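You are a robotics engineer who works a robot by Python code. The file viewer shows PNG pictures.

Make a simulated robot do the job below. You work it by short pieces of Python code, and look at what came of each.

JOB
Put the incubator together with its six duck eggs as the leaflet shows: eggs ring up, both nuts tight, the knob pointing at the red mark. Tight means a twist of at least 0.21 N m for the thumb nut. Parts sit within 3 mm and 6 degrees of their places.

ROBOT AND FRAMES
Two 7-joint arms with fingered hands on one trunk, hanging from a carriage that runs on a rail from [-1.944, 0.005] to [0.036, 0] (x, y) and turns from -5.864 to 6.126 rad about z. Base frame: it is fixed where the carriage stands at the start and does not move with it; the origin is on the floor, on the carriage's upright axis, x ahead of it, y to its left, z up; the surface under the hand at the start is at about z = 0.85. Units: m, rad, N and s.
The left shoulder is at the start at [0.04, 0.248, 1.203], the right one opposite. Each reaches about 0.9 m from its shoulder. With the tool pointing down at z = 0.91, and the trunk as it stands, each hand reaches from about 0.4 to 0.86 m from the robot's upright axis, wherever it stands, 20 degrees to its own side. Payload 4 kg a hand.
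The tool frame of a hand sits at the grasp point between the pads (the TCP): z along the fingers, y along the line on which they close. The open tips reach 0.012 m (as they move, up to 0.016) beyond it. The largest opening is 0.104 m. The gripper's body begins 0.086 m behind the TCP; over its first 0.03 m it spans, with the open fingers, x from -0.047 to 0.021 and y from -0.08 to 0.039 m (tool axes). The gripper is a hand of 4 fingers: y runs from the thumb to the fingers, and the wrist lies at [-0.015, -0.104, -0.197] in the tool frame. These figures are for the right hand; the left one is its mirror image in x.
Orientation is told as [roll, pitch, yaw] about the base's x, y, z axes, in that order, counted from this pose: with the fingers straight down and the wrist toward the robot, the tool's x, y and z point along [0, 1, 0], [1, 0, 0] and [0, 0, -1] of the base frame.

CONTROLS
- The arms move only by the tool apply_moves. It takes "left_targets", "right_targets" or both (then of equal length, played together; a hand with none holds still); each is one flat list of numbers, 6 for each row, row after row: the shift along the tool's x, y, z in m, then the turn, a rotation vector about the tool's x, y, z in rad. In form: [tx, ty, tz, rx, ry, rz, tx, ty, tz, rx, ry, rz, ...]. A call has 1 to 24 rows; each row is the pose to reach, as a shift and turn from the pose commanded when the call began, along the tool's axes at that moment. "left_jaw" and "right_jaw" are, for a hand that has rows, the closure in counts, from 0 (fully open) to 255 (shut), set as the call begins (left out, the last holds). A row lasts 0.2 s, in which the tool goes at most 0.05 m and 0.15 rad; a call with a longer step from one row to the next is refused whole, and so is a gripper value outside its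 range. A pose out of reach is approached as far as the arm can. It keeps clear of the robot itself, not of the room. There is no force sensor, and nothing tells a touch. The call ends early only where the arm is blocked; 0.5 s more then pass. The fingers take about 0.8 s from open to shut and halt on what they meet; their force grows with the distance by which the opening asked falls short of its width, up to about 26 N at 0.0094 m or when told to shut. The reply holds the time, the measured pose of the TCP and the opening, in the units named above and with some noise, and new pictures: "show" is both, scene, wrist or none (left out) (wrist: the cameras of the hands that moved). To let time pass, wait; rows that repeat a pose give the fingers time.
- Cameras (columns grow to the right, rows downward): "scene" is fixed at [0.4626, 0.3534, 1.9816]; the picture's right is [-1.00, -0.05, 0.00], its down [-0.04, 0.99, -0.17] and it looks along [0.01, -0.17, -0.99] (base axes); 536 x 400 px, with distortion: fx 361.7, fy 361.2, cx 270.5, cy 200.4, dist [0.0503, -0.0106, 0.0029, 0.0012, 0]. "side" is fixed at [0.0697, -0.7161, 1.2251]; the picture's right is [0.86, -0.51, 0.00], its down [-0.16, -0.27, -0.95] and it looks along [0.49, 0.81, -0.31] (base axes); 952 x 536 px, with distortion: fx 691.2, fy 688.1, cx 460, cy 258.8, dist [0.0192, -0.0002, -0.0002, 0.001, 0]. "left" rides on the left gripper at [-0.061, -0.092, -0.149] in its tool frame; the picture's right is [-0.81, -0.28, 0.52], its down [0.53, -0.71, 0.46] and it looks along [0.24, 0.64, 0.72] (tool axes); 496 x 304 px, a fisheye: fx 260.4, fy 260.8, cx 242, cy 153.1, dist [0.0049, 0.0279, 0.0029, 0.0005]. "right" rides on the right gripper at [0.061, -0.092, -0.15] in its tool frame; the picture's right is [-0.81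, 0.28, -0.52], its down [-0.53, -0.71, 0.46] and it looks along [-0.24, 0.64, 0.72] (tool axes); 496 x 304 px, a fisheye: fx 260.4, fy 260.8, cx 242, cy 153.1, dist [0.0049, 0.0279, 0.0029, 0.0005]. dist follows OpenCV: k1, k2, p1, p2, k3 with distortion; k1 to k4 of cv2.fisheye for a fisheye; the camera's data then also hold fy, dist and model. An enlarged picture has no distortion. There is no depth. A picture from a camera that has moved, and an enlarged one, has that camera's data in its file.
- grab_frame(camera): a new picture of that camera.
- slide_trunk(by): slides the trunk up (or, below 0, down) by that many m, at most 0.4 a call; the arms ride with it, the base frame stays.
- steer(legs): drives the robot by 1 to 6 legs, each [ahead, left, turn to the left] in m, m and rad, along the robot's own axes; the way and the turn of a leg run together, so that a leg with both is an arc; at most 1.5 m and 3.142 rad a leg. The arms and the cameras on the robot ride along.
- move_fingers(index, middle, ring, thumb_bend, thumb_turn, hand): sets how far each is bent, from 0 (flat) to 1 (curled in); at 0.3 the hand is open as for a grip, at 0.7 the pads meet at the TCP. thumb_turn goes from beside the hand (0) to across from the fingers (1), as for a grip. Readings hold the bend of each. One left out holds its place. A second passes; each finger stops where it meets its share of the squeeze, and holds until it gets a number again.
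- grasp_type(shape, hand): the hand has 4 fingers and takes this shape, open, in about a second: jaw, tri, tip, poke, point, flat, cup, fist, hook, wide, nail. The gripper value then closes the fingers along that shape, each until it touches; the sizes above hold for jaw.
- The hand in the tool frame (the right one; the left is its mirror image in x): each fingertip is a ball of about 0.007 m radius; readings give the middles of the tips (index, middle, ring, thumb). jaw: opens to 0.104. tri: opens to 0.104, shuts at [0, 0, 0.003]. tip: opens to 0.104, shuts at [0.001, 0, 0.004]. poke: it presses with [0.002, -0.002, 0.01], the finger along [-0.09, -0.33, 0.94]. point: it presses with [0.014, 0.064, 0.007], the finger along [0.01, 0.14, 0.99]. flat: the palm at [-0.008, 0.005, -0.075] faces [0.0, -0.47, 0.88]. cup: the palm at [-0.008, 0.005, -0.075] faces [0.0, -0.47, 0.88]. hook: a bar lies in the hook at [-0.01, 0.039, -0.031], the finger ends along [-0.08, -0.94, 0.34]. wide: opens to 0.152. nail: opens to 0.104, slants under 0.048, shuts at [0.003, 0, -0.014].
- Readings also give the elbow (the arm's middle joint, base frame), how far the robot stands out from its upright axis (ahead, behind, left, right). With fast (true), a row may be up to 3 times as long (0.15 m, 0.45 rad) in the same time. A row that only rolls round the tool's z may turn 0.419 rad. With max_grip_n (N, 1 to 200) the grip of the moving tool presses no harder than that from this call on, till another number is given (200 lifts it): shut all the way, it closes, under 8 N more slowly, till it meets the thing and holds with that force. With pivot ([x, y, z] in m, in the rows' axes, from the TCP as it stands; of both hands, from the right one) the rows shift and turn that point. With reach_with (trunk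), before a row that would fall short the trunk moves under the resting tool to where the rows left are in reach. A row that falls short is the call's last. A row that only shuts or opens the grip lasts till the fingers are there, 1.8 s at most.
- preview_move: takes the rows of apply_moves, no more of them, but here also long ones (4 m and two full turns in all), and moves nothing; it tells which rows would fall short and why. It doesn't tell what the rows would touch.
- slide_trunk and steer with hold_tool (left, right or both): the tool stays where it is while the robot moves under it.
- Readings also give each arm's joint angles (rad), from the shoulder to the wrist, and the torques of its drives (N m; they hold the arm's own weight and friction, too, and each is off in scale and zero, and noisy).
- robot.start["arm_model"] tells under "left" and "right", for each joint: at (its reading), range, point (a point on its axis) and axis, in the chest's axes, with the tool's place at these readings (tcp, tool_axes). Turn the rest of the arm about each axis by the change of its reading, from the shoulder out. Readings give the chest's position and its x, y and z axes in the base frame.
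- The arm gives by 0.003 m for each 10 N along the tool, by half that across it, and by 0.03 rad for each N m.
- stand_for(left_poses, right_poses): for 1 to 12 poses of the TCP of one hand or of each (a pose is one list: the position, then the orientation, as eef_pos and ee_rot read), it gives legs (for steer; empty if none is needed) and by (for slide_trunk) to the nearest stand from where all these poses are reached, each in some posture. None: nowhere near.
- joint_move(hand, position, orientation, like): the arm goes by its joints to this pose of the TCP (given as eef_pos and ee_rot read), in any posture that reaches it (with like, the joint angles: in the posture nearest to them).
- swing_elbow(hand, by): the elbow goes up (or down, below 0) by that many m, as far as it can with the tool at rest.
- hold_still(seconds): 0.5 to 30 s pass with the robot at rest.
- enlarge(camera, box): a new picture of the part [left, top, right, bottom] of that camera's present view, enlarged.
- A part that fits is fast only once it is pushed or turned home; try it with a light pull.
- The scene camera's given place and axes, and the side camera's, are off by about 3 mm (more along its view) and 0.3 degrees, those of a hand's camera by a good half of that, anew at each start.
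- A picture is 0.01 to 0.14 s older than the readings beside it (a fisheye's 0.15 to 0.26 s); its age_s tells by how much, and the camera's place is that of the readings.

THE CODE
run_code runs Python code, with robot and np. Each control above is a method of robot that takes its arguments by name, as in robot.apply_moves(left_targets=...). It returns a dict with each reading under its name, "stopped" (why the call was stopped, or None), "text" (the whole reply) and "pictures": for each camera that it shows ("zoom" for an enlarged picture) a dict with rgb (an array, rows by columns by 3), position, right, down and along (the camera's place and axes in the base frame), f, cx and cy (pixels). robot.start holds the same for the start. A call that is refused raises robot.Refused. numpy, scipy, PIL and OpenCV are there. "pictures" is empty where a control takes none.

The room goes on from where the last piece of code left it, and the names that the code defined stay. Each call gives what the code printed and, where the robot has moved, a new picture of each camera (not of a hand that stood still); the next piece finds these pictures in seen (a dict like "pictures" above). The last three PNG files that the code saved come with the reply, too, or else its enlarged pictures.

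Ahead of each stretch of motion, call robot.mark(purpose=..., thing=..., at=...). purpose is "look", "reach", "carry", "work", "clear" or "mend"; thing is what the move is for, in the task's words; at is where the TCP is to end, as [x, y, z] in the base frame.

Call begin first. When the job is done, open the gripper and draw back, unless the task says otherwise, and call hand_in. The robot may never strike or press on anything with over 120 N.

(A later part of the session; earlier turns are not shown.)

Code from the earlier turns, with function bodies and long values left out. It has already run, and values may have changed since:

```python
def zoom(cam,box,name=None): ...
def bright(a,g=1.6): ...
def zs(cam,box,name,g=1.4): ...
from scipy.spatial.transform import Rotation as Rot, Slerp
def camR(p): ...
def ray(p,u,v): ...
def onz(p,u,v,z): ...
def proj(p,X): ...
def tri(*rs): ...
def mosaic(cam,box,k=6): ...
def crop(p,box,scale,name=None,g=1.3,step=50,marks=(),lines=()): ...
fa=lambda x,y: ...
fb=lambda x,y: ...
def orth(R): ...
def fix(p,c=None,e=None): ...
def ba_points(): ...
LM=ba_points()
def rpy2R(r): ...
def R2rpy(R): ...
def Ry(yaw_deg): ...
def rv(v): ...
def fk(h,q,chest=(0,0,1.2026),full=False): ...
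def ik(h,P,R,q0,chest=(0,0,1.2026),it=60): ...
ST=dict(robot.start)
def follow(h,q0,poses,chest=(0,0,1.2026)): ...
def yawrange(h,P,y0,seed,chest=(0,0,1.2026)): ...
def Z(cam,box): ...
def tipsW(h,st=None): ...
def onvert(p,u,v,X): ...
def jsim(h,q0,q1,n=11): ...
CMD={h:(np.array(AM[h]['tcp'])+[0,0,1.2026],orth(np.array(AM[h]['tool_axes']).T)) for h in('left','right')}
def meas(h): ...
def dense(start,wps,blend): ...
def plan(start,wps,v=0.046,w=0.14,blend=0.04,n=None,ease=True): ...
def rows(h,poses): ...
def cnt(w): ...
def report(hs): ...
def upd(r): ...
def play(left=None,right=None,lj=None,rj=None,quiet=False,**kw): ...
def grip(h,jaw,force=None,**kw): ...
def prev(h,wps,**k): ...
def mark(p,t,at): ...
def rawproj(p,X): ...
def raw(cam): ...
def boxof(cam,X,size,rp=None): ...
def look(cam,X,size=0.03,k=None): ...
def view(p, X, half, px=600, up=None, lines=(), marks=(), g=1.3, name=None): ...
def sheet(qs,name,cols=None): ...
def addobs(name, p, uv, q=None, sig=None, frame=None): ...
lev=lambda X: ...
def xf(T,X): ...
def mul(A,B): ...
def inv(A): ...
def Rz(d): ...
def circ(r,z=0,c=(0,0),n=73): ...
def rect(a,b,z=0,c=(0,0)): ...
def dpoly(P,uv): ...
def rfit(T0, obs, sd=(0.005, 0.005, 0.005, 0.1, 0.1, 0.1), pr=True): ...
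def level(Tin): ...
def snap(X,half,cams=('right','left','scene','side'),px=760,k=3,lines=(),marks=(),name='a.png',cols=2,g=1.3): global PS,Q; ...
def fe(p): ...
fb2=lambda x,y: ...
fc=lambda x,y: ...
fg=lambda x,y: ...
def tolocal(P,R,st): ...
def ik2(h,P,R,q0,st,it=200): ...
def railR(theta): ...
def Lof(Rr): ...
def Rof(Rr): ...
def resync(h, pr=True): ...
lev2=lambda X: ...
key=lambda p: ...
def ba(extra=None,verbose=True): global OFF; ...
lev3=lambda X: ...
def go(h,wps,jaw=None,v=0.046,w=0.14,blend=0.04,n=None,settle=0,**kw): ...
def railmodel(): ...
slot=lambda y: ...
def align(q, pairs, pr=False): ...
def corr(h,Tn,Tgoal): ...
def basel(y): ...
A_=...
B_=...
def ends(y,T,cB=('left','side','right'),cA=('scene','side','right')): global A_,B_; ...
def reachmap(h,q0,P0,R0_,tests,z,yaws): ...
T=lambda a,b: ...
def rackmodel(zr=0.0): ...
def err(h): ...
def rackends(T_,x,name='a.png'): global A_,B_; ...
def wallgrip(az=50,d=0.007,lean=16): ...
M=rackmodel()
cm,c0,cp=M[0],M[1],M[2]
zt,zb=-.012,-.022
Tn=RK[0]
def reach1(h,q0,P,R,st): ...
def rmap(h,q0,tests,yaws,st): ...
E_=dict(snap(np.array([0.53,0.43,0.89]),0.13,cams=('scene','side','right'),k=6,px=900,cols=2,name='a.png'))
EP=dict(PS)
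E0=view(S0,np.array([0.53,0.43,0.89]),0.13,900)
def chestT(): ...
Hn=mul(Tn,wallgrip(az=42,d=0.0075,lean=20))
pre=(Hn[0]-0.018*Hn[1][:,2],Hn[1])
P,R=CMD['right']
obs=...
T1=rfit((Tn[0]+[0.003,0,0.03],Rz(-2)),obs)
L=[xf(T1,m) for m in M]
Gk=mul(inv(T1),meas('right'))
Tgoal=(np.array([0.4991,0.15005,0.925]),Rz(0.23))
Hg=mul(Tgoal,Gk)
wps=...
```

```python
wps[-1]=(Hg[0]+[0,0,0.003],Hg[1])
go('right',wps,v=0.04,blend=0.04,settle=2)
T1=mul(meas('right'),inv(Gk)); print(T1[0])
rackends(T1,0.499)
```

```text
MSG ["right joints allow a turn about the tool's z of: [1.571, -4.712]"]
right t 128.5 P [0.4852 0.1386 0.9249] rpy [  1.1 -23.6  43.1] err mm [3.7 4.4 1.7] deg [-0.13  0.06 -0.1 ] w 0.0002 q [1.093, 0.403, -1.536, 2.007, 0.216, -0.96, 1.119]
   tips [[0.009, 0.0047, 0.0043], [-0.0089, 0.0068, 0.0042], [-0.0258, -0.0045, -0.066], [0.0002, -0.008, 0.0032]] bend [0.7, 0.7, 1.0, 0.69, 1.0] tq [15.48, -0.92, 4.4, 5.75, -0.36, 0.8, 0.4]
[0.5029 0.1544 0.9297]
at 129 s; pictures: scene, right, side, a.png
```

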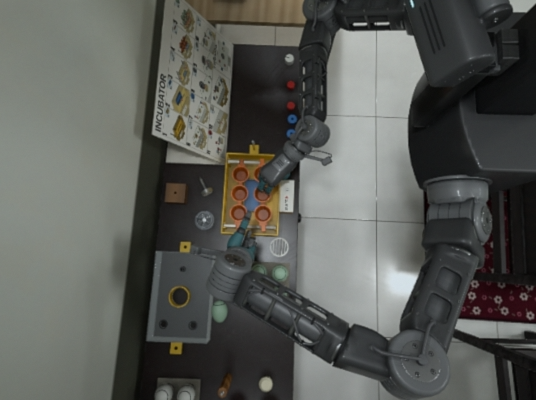

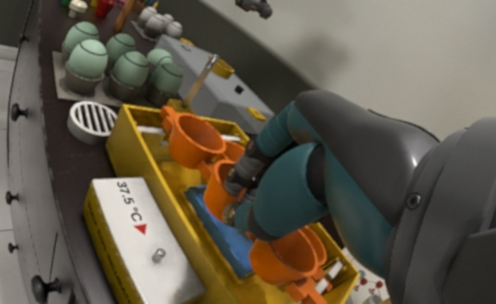

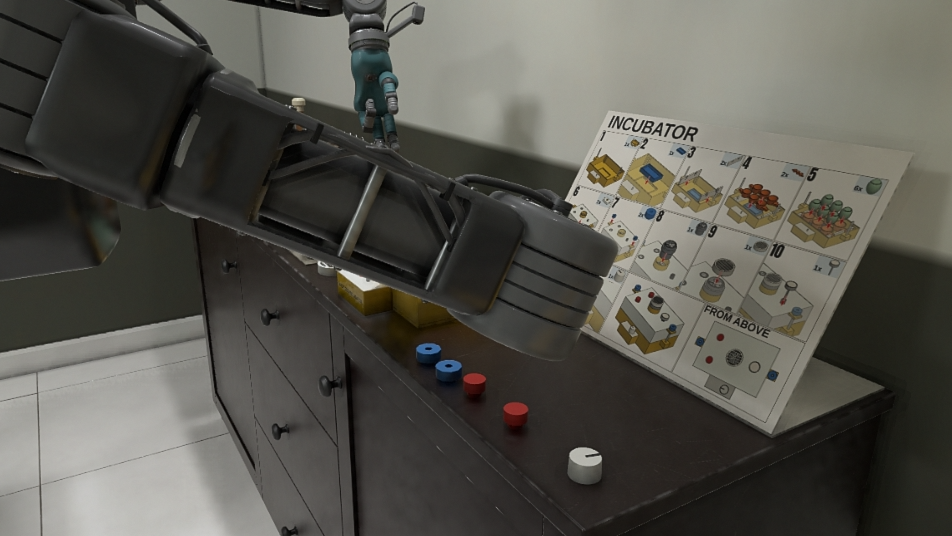

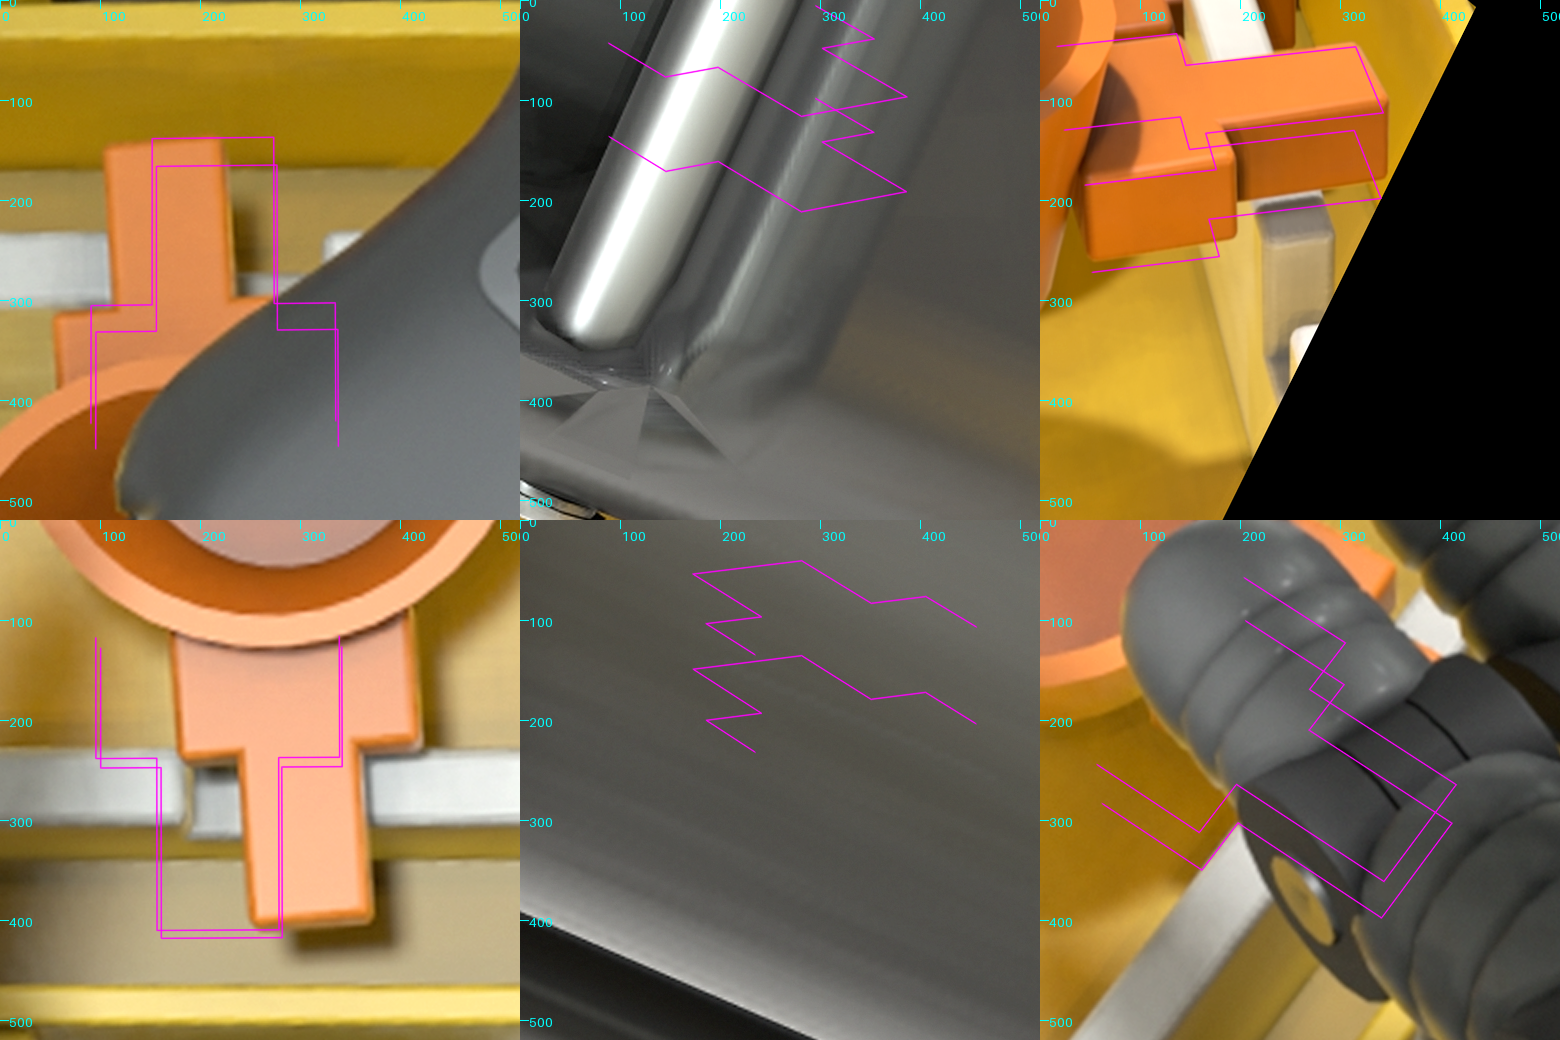

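```python
resync('right'); print(ST['chest position'])
A0,B0=dict(A_),dict(B_)
snap(np.array([0.50,0.15,0.915]),(0.125),cams=('right',),k=4,px=1400,lines=[rect((0.5349,0.1499),0.170,0.250,0.906,0.23) if False else circ(.004,0.977,(0.5351,0.290))],cols=1)
print(LM)
```

```text
right cmd-meas [-1.6 -3.7 -1.4]
[0.0314, -0.0, 1.2036]
{'A': array([0.45  , 0.0251, 0.906 ]), 'B': array([0.6195, 0.0251, 0.9058]), 'C': array([0.6198, 0.2745, 0.9059]), 'D': array([0.4502, 0.275 , 0.9063]), 'studR': array([0.5343, 0.01  , 0.9774]), 'studL': array([0.5351, 0.29  , 0.9773]), 'shaft': array([0.4267, 0.1326, 0.8995]), 'earR': array([0.7224, 0.3196, 0.9063]), 'earL': array([0.7232, 0.5997, 0.9067]), 'nut1': array([ 0.4192, -0.0599,  0.8666]), 'nut2': array([ 0.4177, -0.1103,  0.8665]), 'plug1': array([ 0.4241, -0.155 ,  0.8691]), 'plug2': array([ 0.4267, -0.2278,  0.869 ]), 'knob': array([ 0.4351, -0.3226,  0.8663]), 'tray1': array([ 0.4942, -0.3396,  0.8646]), 'collar': array([0.7225, 0.4595, 0.9267]), 'grom': array([0.7226, 0.3836, 0.9184]), 'recC': array([0.5636, 0.2034, 0.8617]), 'block': array([0.7721, 0.1544, 0.8866]), 'fan': array([0.6748, 0.237 , 0.8967]), 'ix0': array([ 0.6921, -0.0466,  1.1872]), 'ix1': array([ 0.5518, -0.3553,  0.9057]), 'md0': array([ 0.6943, -0.0627,  1.1862]), 'md1': array([ 0.5344, -0.355 ,  0.9058]), 'rg0': array([ 0.6938, -0.0804,  1.19  ]), 'th0': array([ 0.5756, -0.0521,  1.1886]), 'th1': array([ 0.5443, -0.2672,  0.9048]), 'tray2': array([ 0.5931, -0.3382,  0.8638]), 'tray3': array([ 0.5931, -0.2883,  0.8633]), 'vent': array([0.681 , 0.5379, 0.9068]), 'recA': array([0.5069, 0.0989, 0.8597]), 'recD': array([0.5059, 0.2054, 0.8582]), 't1': array([0.5608, 0.2026, 0.8852]), 't2': array([0.5104, 0.2017, 0.8854]), 't3': array([0.5102, 0.103 , 0.8805]), 'cartA':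 array([0.4091, 0.3538, 0.8526]), 'cartB': array([0.4096, 0.4773, 0.8533]), 'r1a': array([0.6032, 0.5638, 0.8583]), 'r1b': array([0.4428, 0.5632, 0.8583]), 'r1c': array([0.4431, 0.5234, 0.858 ]), 'r2a': array([0.5732, 0.6205, 0.8583]), 'r2b': array([0.4129, 0.6205, 0.8585]), 'r2d': array([0.5725, 0.5801, 0.8581]), 'rack1 c1': array([ 0.4809, -0.0863,  0.8779]), 'rack1 c2': array([ 0.481 , -0.1455,  0.8773]), 'rack1 c3': array([ 0.4809, -0.2053,  0.8771]), 'rack2 c1': array([ 0.5802, -0.0765,  0.8774]), 'rack2 c2': array([ 0.5725, -0.136 ,  0.8771]), 'rack2 c3': array([ 0.5641, -0.1963,  0.8774])}
at 129 s; pictures: scene, side, a.png
```

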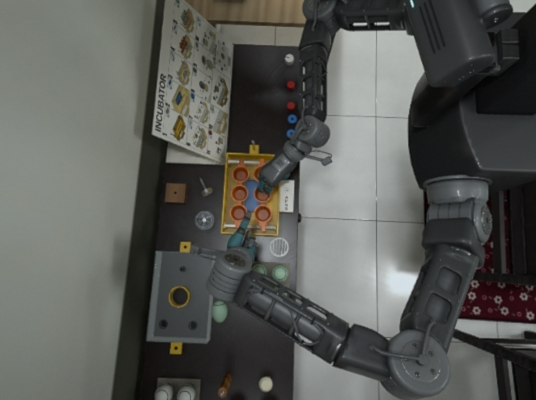

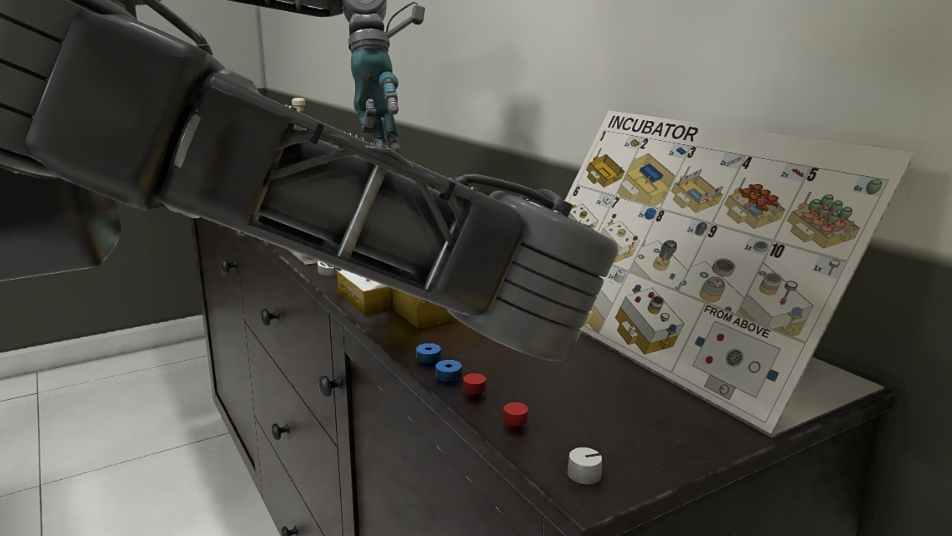

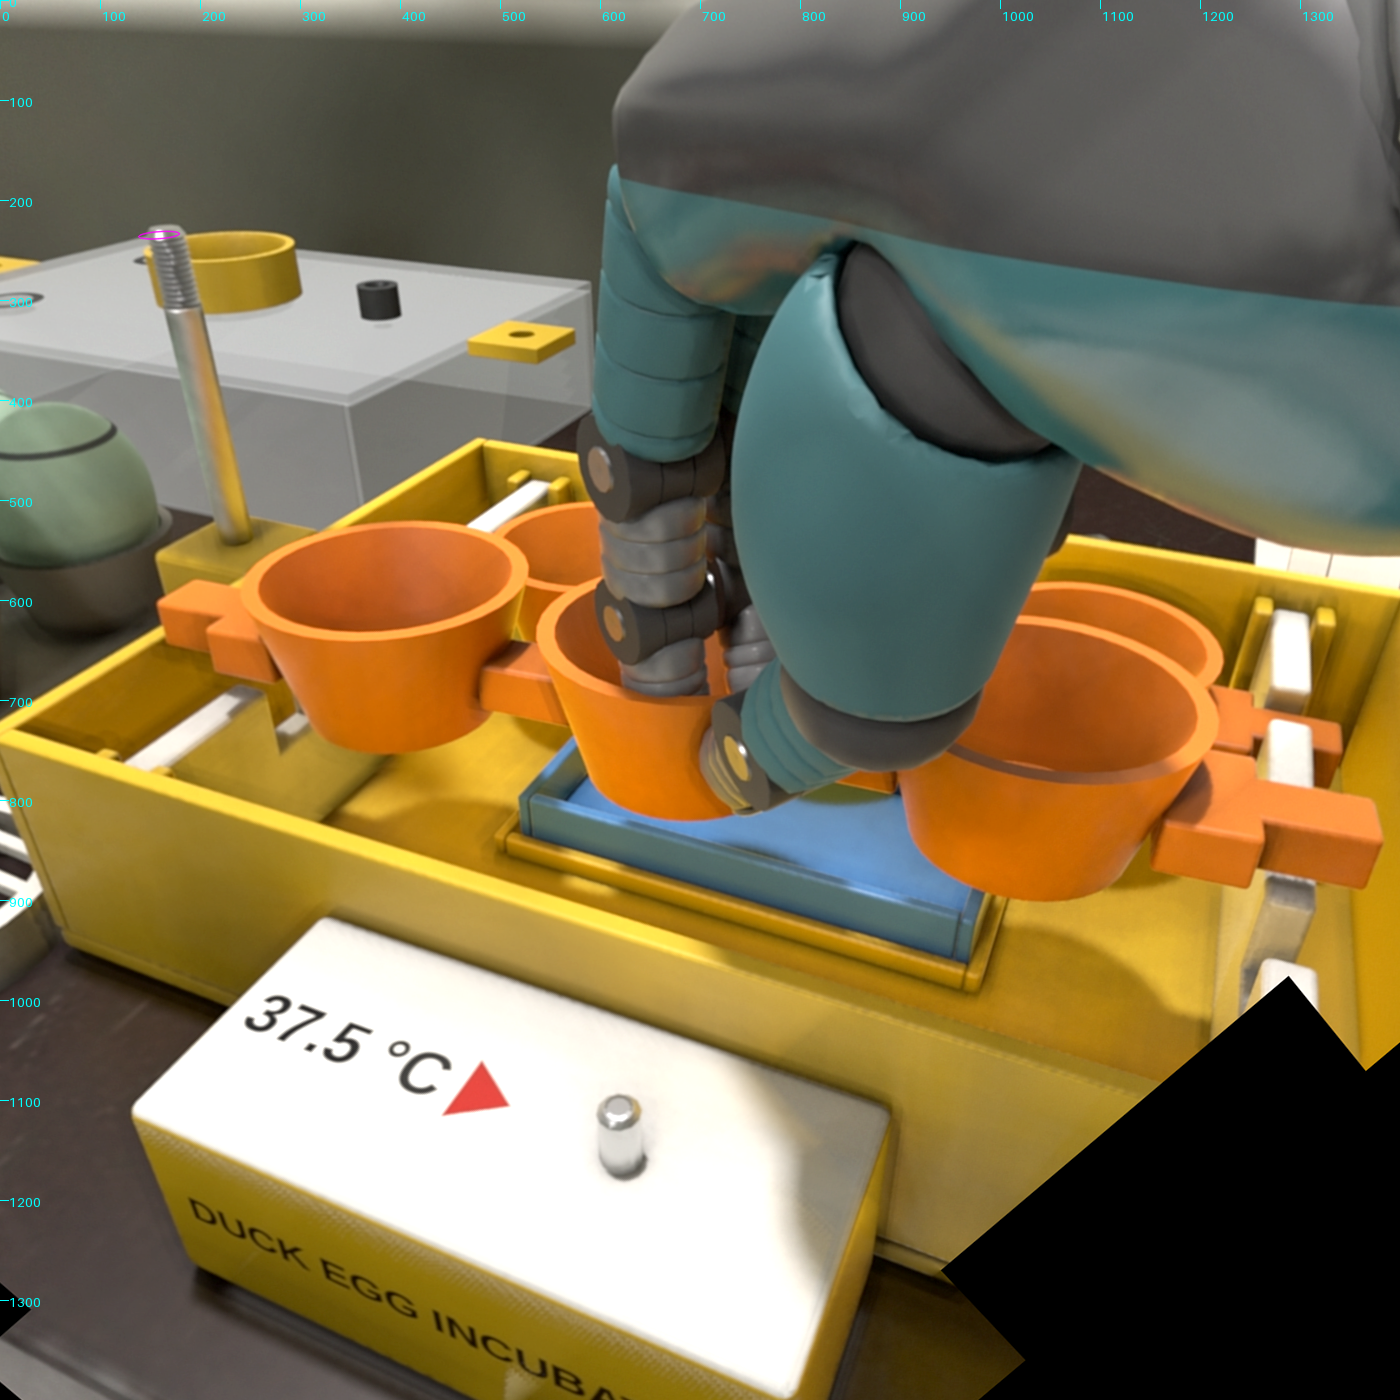

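```python
qa=align(Q['right'],[(LM['studL'],(165,229)),(LM['shaft'],(619,1106)),(LM['C'],(483,439)),(LM['earR'],(521,334)),(LM['grom'],(378,286)),((0.5715-.007,0.0499,0.898),(1289,723))],pr=True)
obs=[(A0['scene'],(104,145),(.006,-.112,zt)),(A0['scene'],(222,137),(-.006,-.112,zt)),(A0['scene'],(54,313),(.012,-.095,zt)),
(B0['scene'],(251,400),(.006,.112,zt)),(B0['scene'],(370,393),(-.006,.112,zt)),(B0['scene'],(181,236),(.012,.095,zt)),(B0['scene'],(420,223),(-.012,.095,zt)),
(B0['scene'],(275,128),cp),(B0['scene'],(100,67),cp),(B0['scene'],(450,55),cp),
(qa,(1376,799),(.006,-.112,zt)),(qa,(1382,844),(-.006,-.112,zt)),(qa,(1261,843),(-.012,-.095,zt)),(qa,(1249,888),(-.012,-.095,zb)),(qa,(1365,889),(-.006,-.112,zb)),
(qa,(158,599),(-.006,.112,zt)),(qa,(195,580),(.006,.112,zt)),(qa,(207,626),(-.012,.095,zt))]+[(qa,p,cp) for p in[(240,595),(529,568),(400,521),(370,642)]]+[(qa,p,cm) for p in[(1218,718),(1090,782),(1040,617)]]+[(qa,(536,635),c0)]
T2=rfit(T1,obs)
for y in(-.1,.1): print(xf(T2,[0,y,zb]))
```

```text
right before [-1.7  1.  -3.6 -1.  -2.7 -0.1 -1.   0.1 -1.4 -0.2 -1.5 -1.6] after [ 0.7  0.7 -0.4 -0.1 -1.2 -0.1  0.2  0.1 -0.2 -0.4  0.6 -0.2]
fit [0.5009 0.1542 0.929 ] rot [0.1 1.1 3.8] res mm [-0.1  0.1  0.1 -0.  -0.2  0.3  0.1  0.9  0.3  0.8 -0.1  0.6  0.3  0.2 -0.2 -0.1 -0.4 -0.1 -0.4  0.8 -0.4  0.9 -0.4 -0.1  0.7  0.1  0.7 -0.3  0.3  0.3 -0.6
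 -0.1  0.3  0.7 -0.1 -0.1  0.3 -0.1 -0.5 -0.1  0.8]
[0.5071 0.0544 0.9068]
[0.4939 0.254  0.9072]
at 129 s; pictures: none, as the robot has not moved
```

```python
CMD['right']=(resync('right')[0],CMD['right'][1])
Gk=mul(inv(T2),meas('right'))
Tgoal=(np.array([0.4994,0.1502,0.923]),Rz(0.06))
Hg=mul(Tgoal,Gk); print(Hg[0]-CMD['right'][0])
go('right',[(Hg[0]-0.4*err('right'),Hg[1])],v=0.01,w=0.05,settle=1)
T1=mul(meas('right'),inv(Gk)); print(T1[0],Rot.from_matrix(T1[1]).as_euler('xyz',degrees=True))
rackends(T1,0.499)
```

```text
right cmd-meas [-1.6 -3.7 -1.4]
[-0.0008  0.0007 -0.0049]
MSG ["right joints allow a turn about the tool's z of: [1.396, -5.061]"]
right t 129.2 P [0.4822 0.1363 0.9182] rpy [  0.5 -24.5  39.3] err mm [0.1 2.1 0.1] deg [ 0.21  0.09 -0.32] w 0.0002 q [1.051, 0.384, -1.534, 2.018, 0.129, -1.04, 1.169]
   tips [[0.009, 0.0047, 0.0043], [-0.0089, 0.0068, 0.0042], [-0.0258, -0.0045, -0.066], [0.0002, -0.008, 0.0032]] bend [0.7, 0.7, 1.0, 0.69, 1.0] tq [15.71, -2.34, 3.92, 5.61, -0.56, 0.59, 0.38]
[0.4989 0.1507 0.9226] [ 0.2096  0.0905 -0.2555]
at 129 s; pictures: scene, right, side, a.png
```

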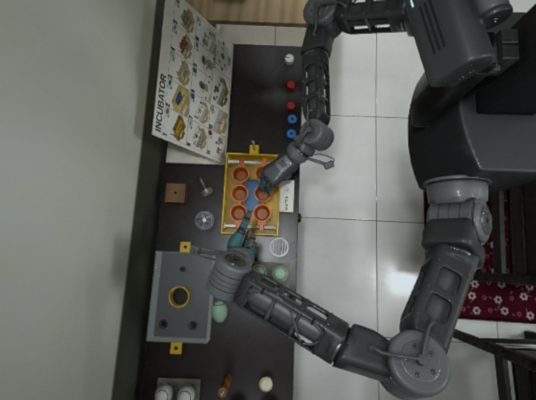

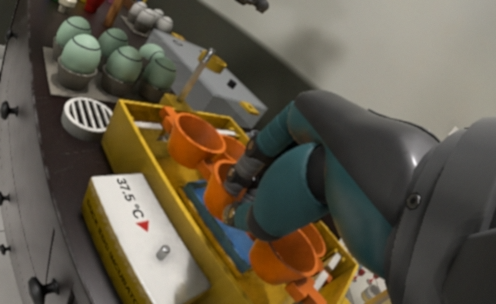

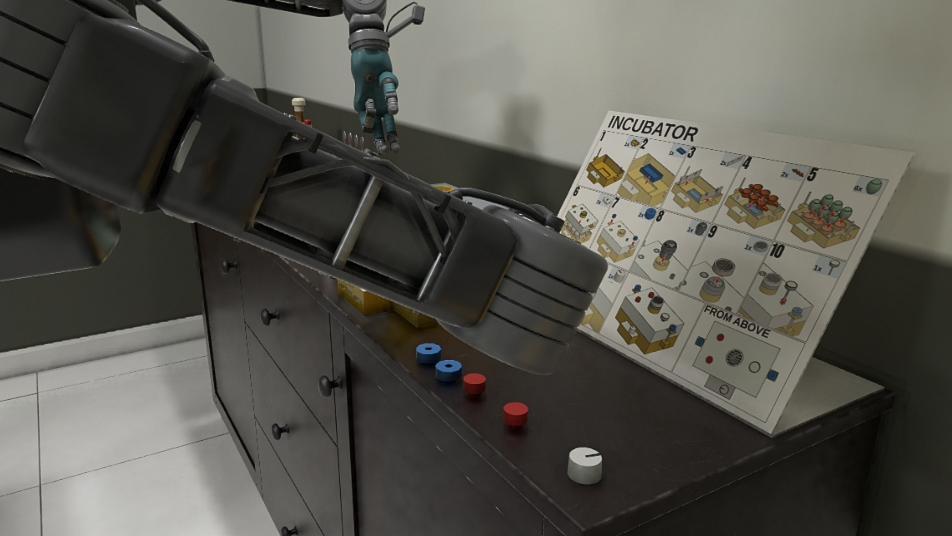

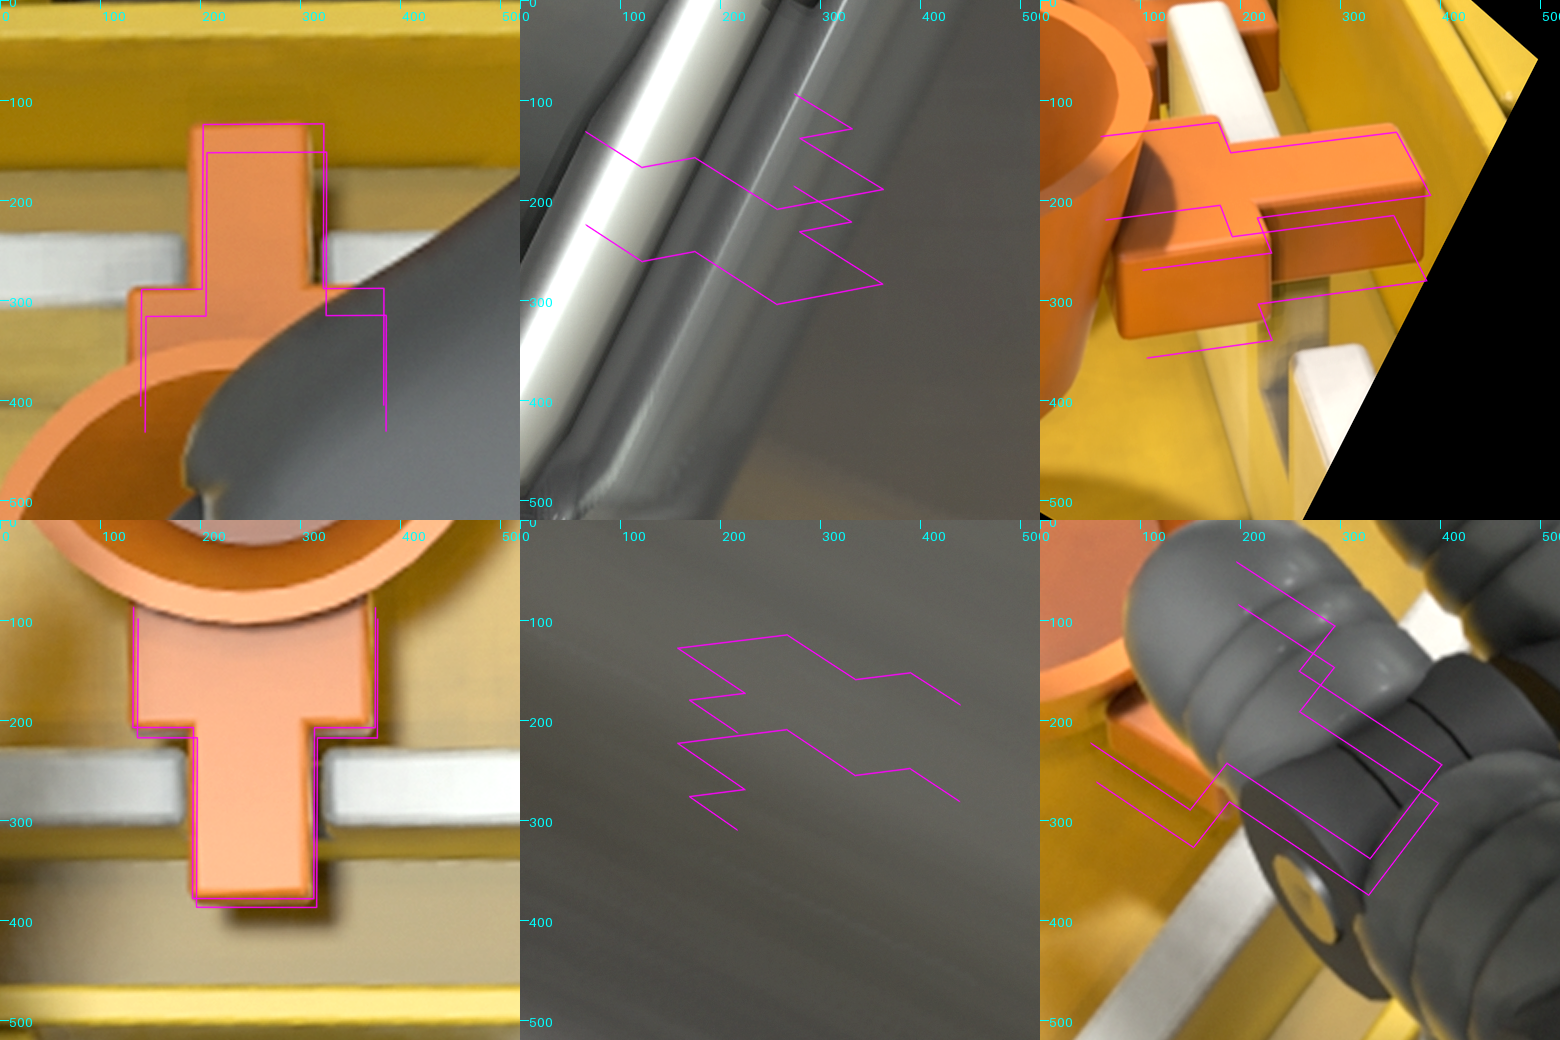

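```python
P,R=CMD['right']
go('right',[(P+[-0.0002,0.0,-0.0185],R)],v=0.006,settle=1)
T1=mul(meas('right'),inv(Gk)); print(T1[0],Rot.from_matrix(T1[1]).as_euler('xyz',degrees=True))
rackends((np.array([0.4994,0.1502,0.9035]),Rz(0.06)),0.499)
snap(np.array([0.50,0.15,0.90]),0.125,cams=('right',),k=3,px=900,lines=[xf((np.array([0.4994,0.1502,0.9035]),Rz(0.06)),m) for m in M],cols=1,name='b.png')
```

```text
MSG ["right joints allow a turn about the tool's z of: [1.571, -5.585]"]
right t 130.8 P [0.4824 0.1332 0.9004] rpy [  0.5 -24.5  39.3] err mm [ 0.5 -1.   0.8] deg [ 0.25  0.05 -0.32] w 0.0005 q [1.014, 0.389, -1.548, 1.995, 0.082, -1.011, 1.178]
   tips [[0.009, 0.0047, 0.0043], [-0.0067, 0.0062, 0.0035], [-0.0258, -0.0045, -0.066], [-0.0002, -0.0085, 0.003]] bend [0.7, 0.7, 1.0, 0.69, 1.0] tq [15.01, -1.6, 4.47, 6.48, -0.47, 0.54, 0.4]
[0.4991 0.1476 0.9048] [ 0.246   0.0463 -0.2555]
at 131 s; pictures: scene, right, side, a.png, b.png
```

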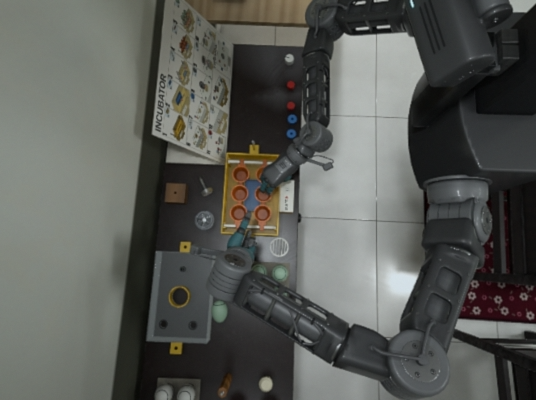

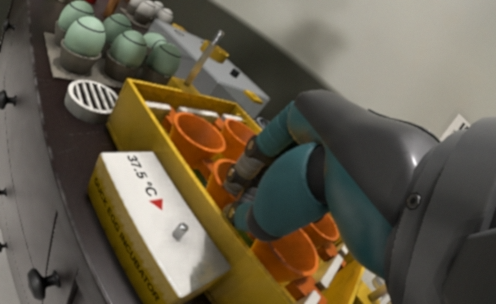

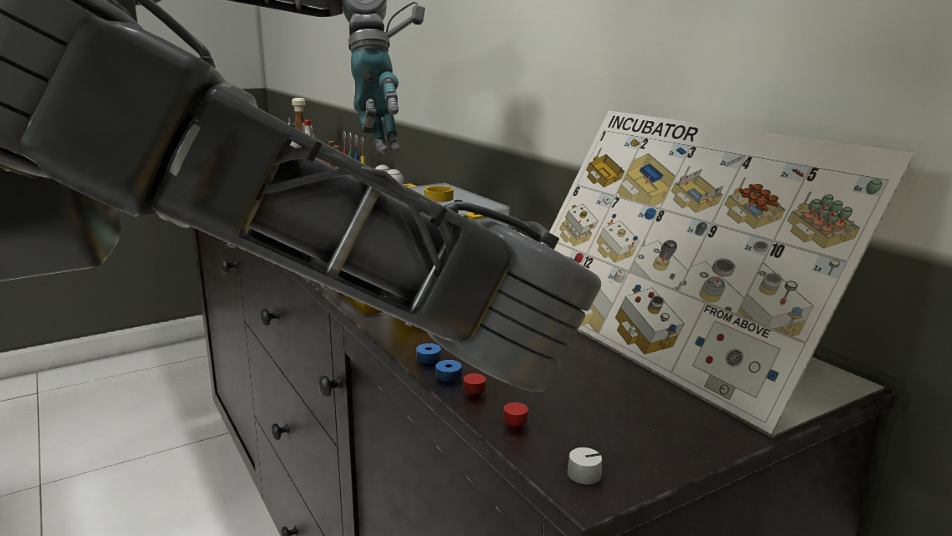

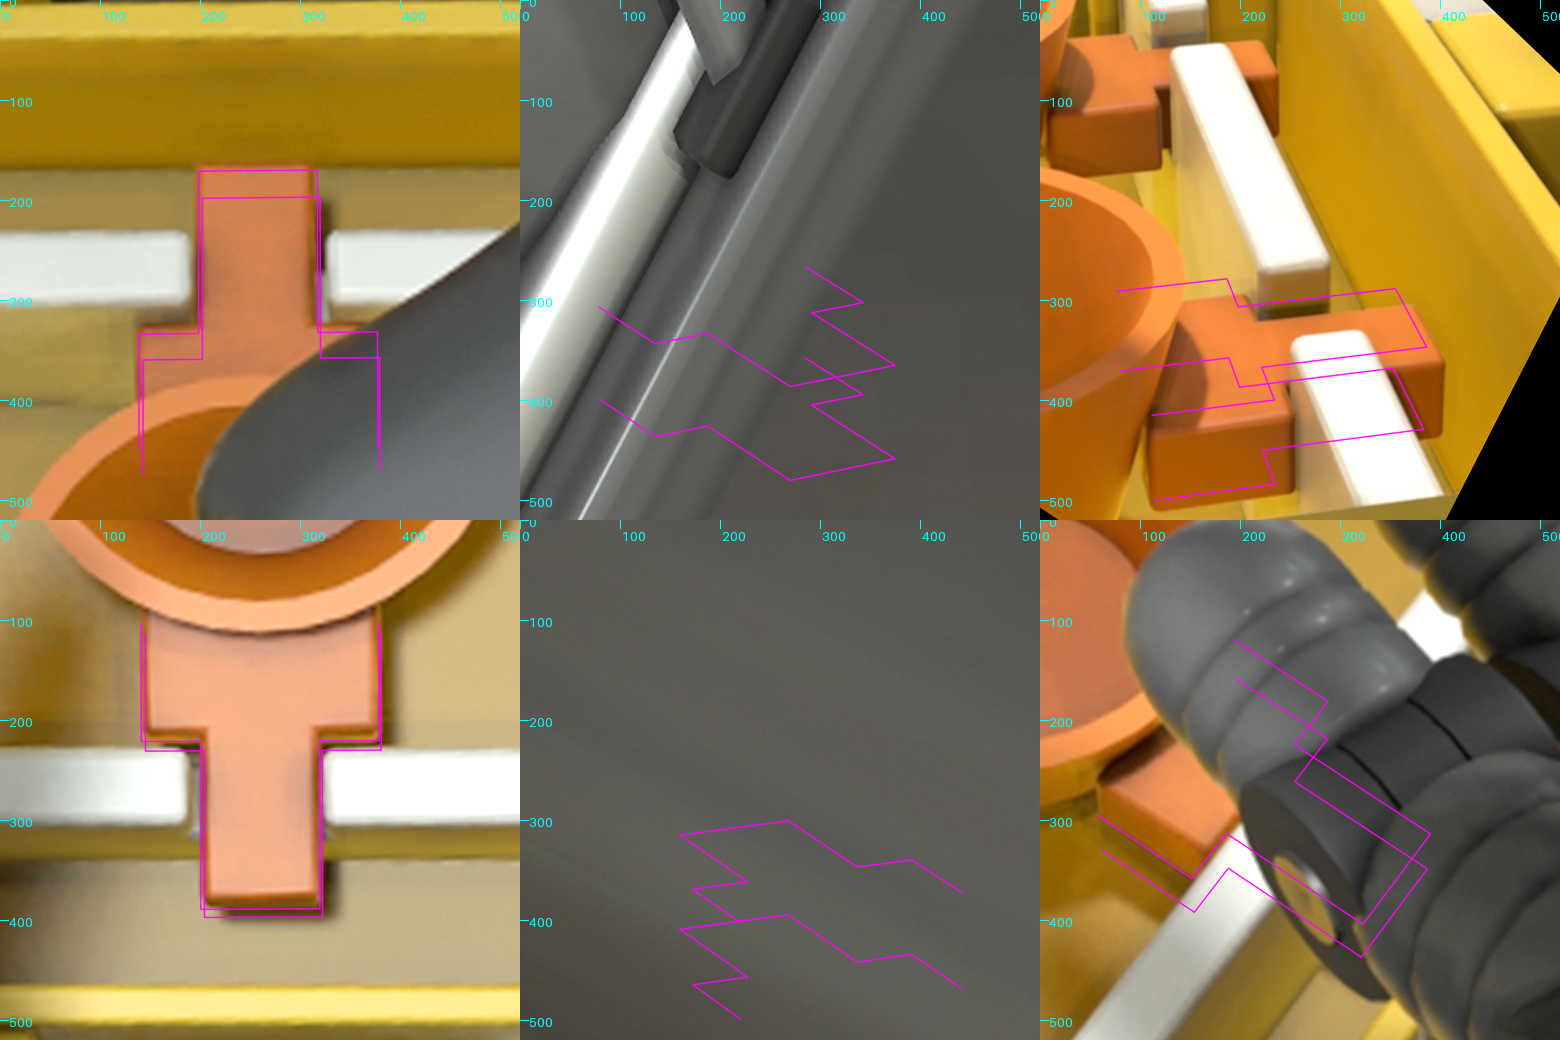

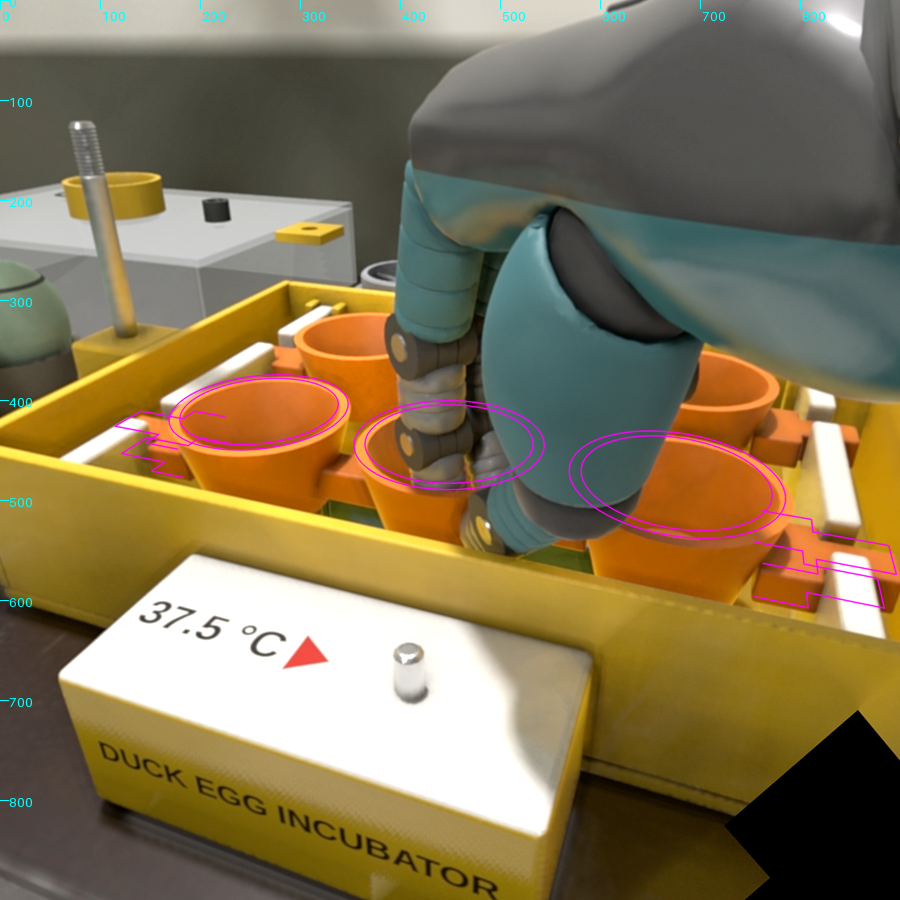

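```python
P,R=CMD['right']
park=(np.array([0.50,-0.10,1.07]),rpy2R(np.radians([0,-15,42])))
mark('clear','egg rack',park[0])
grip('right',cnt(0.015),quiet=True)
go('right',[(P-0.03*R[:,2],R),(np.array([0.465,0.09,1.01]),R),park],v=0.044,blend=0.03,settle=1)
snap(np.array([0.535,0.15,0.90]),0.14,cams=('scene','side','right','left'),k=4,px=800,lines=[xf((np.array([x,0.1502,0.9035]),Rz(0.1)),m) for m in M[:3] for x in(0.4994,0.5714)],cols=2)
```

```text
MSG ["right joints allow a turn about the tool's z of: [1.571, -5.585]"]
MSG ["right joints allow a turn about the tool's z of: [2.269, -3.491]"]
right t 134.3 P [ 0.4982 -0.0992  1.0693] rpy [ -0.2 -15.2  41.9] err mm [-1.8  0.8 -0.7] deg [ 0.04 -0.29 -0.1 ] w 0.0155 q [1.358, 1.105, -1.25, 2.325, 1.117, -0.935, 0.602]
   tips [[0.0096, 0.0152, 0.004], [-0.0094, 0.0135, 0.0037], [-0.0254, -0.0076, -0.056], [0.0002, -0.0152, 0.0034]] bend [0.64, 0.64, 0.95, 0.64, 1.0] tq [12.96, 1.72, 4.4, -0.35, -0.05, 0.98, 0.3]
at 134 s; pictures: scene, right, side, a.png
```

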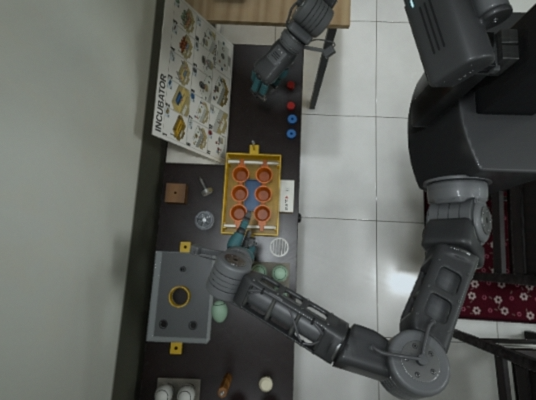

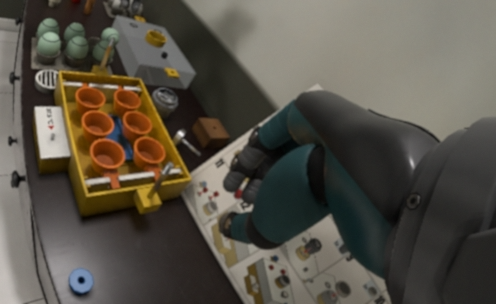

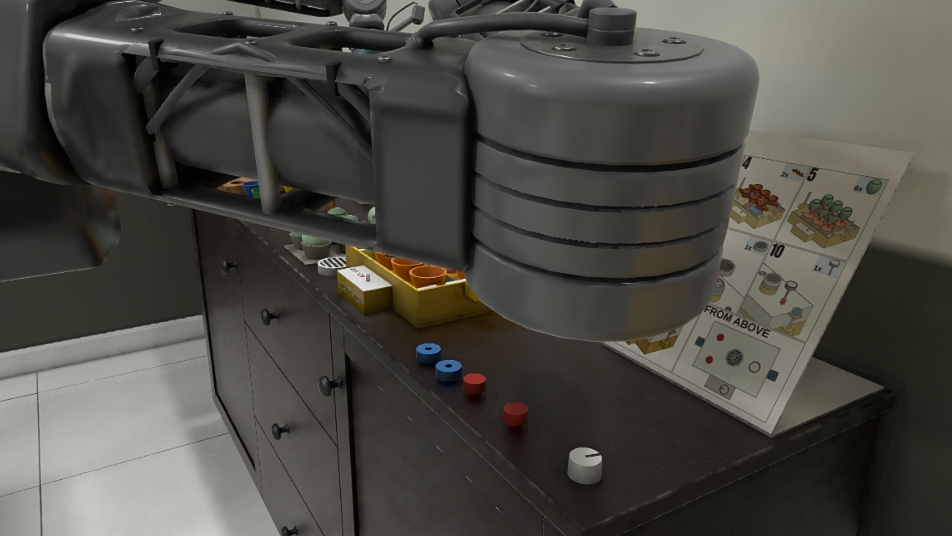

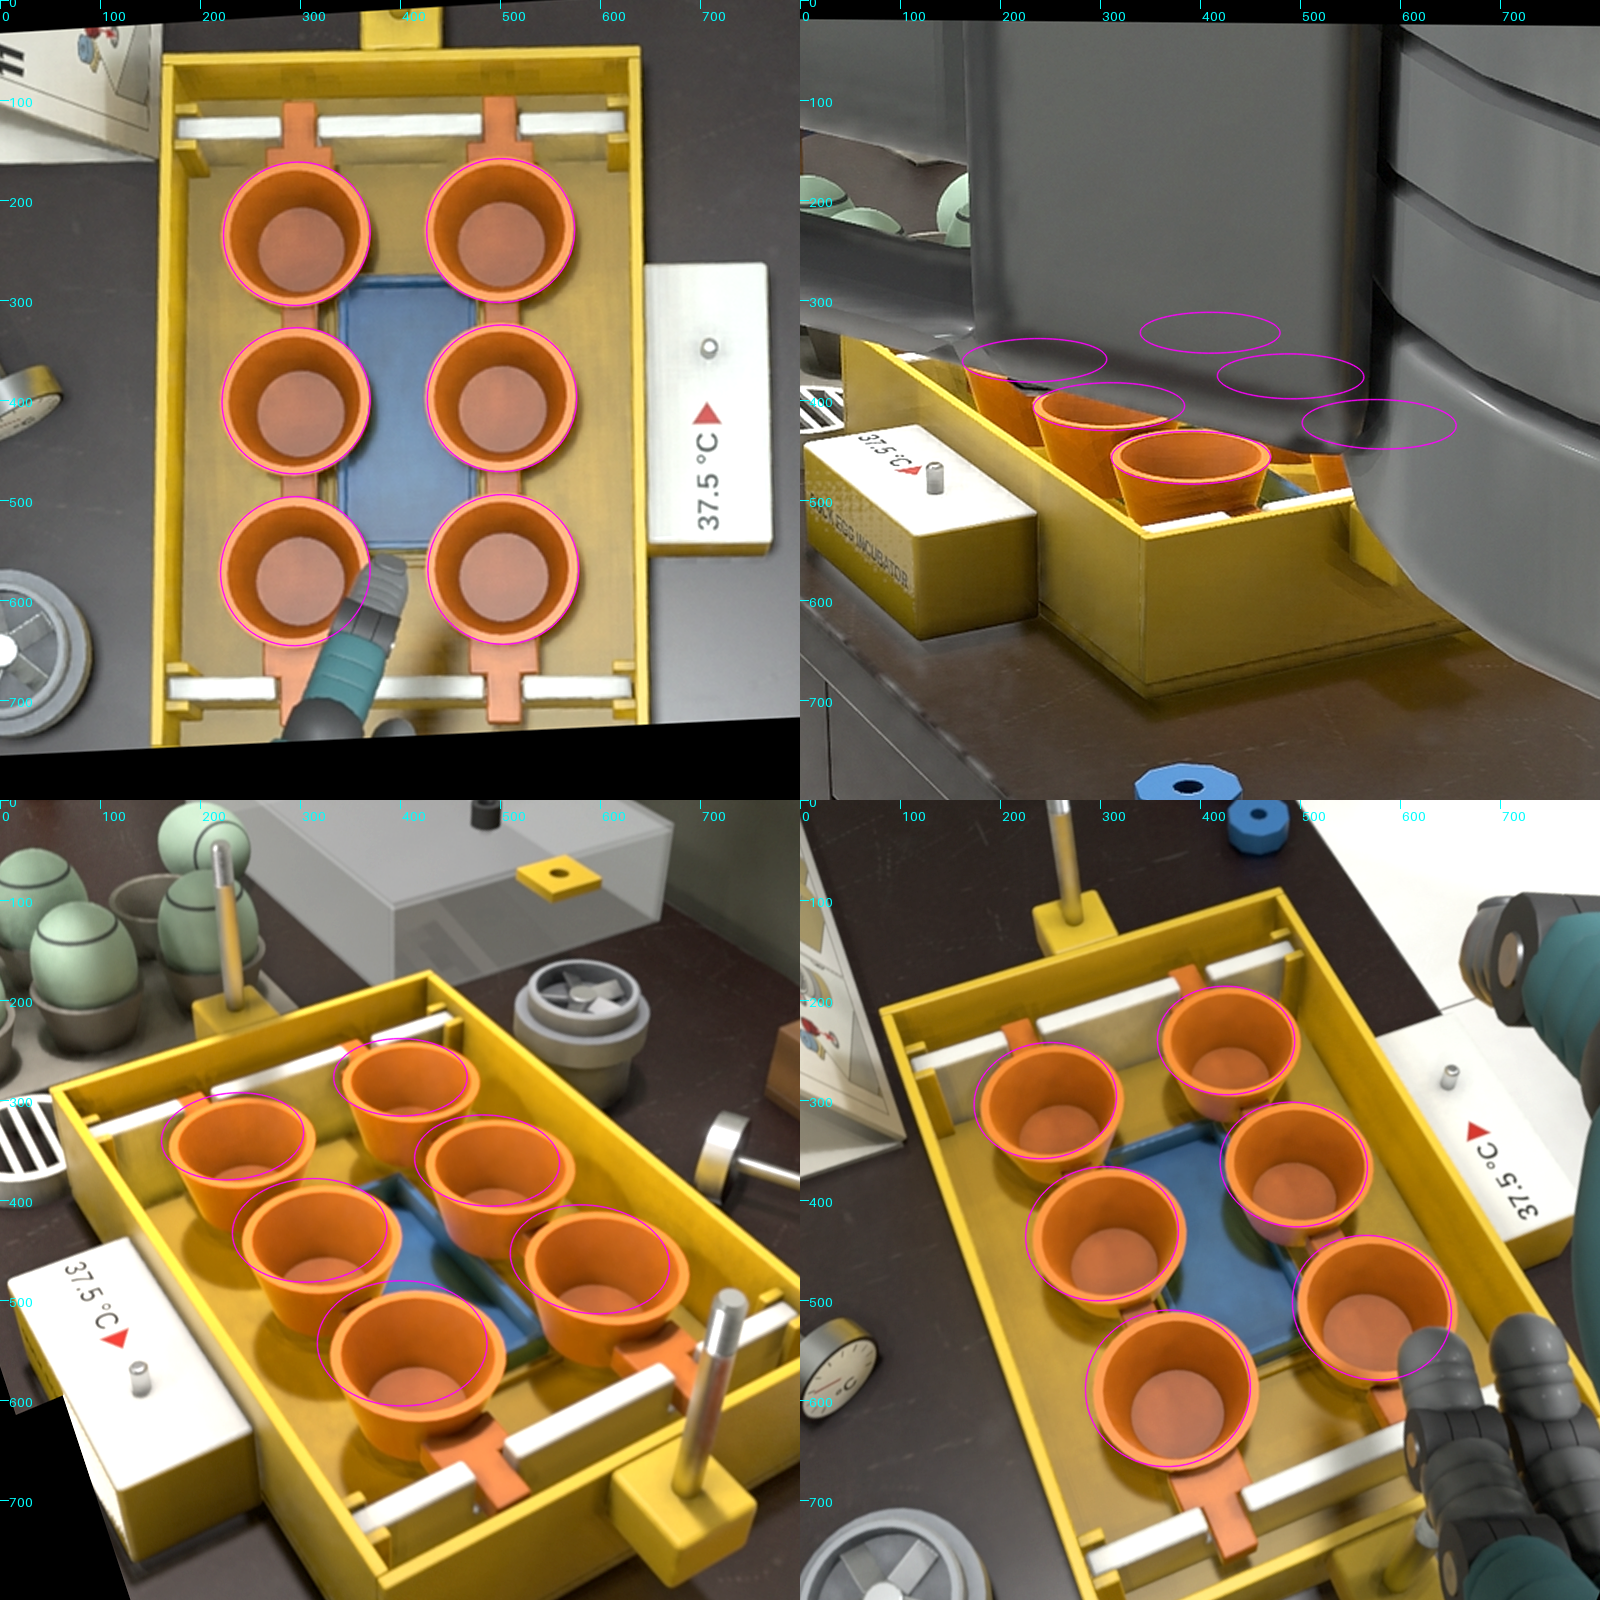

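```python
ring={'a3':(325.5,291),'a2':(544,292),'a1':(764.5,293),'b2':(543,511.5),'b1':(763,513.5)}
outl={'a3':(331,290),'a2':(546.5,291),'a1':(763.5,292),'b2':(545.5,505.5),'b1':(761.5,507)}
X,e=tri(ray(E0,*ring['a1']),ray(E_['side'],205,453.5)); print('ring a1',X,e)
X2,e=tri(ray(E0,*ring['a2']),ray(E_['side'],418.5,431)); print('ring a2',X2,e)
zr=(X[2]+X2[2])/2
EG={k:onz(E0,*v,zr) for k,v in ring.items()}
for k in EG: print(k,EG[k],onz(E0,*outl[k],zr-.017))
print('top',onvert(E_['side'],205,417,EG['a1']),'wide',onvert(E_['side'],205,522,EG['a1']),'cup rim',onvert(E_['side'],205,560,EG['a1']))
print('dia',np.linalg.norm(onz(E0,682,292,zr-.017)-onz(E0,845,292,zr-.017)),'ring dia',np.linalg.norm(onz(E0,701,292,zr)-onz(E0,828,292,zr)))
print('cup',onz(E0,335.5,500.5,0.880),np.linalg.norm(onz(E0,246,500,.88)-onz(E0,425,500,.88)))
Xl=np.array([0.612,0.495,0.873])
q1=view(EP['scene'],Xl,0.05,800); q2=view(EP['right'],Xl,0.05,800); q3=view(look('left',Xl,0.05,4),Xl,0.05,800); q4=view(look('right',Xl,0.05,6),Xl,0.05,800)
sheet([q1,q2,q3,q4],'a.png',2)
```

```text
ring a1 [0.4401 0.384  0.9097] [6.0238923882244866e-05, 6.023892388229315e-05]
ring a2 [0.5022 0.3838 0.9099] [4.4339548355929935e-05, 4.433954835586253e-05]
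a3 [0.5642 0.3836 0.9098] [0.5641 0.3838 0.8928]
a2 [0.5022 0.3838 0.9098] [0.5021 0.384  0.8928]
a1 [0.4401 0.3839 0.9098] [0.44   0.3841 0.8928]
b2 [0.5024 0.446  0.9098] [0.5023 0.4457 0.8928]
b1 [0.4402 0.4462 0.9098] [0.4403 0.4458 0.8928]
top [0.4402 0.3839 0.9199] wide [0.4398 0.3841 0.8904] cup rim [0.4396 0.3841 0.8796]
dia 0.04645727283064389 ring dia 0.03563288391797751
cup [0.5641 0.4456 0.88  ] 0.05251450482366066
at 134 s; pictures: a.png
```

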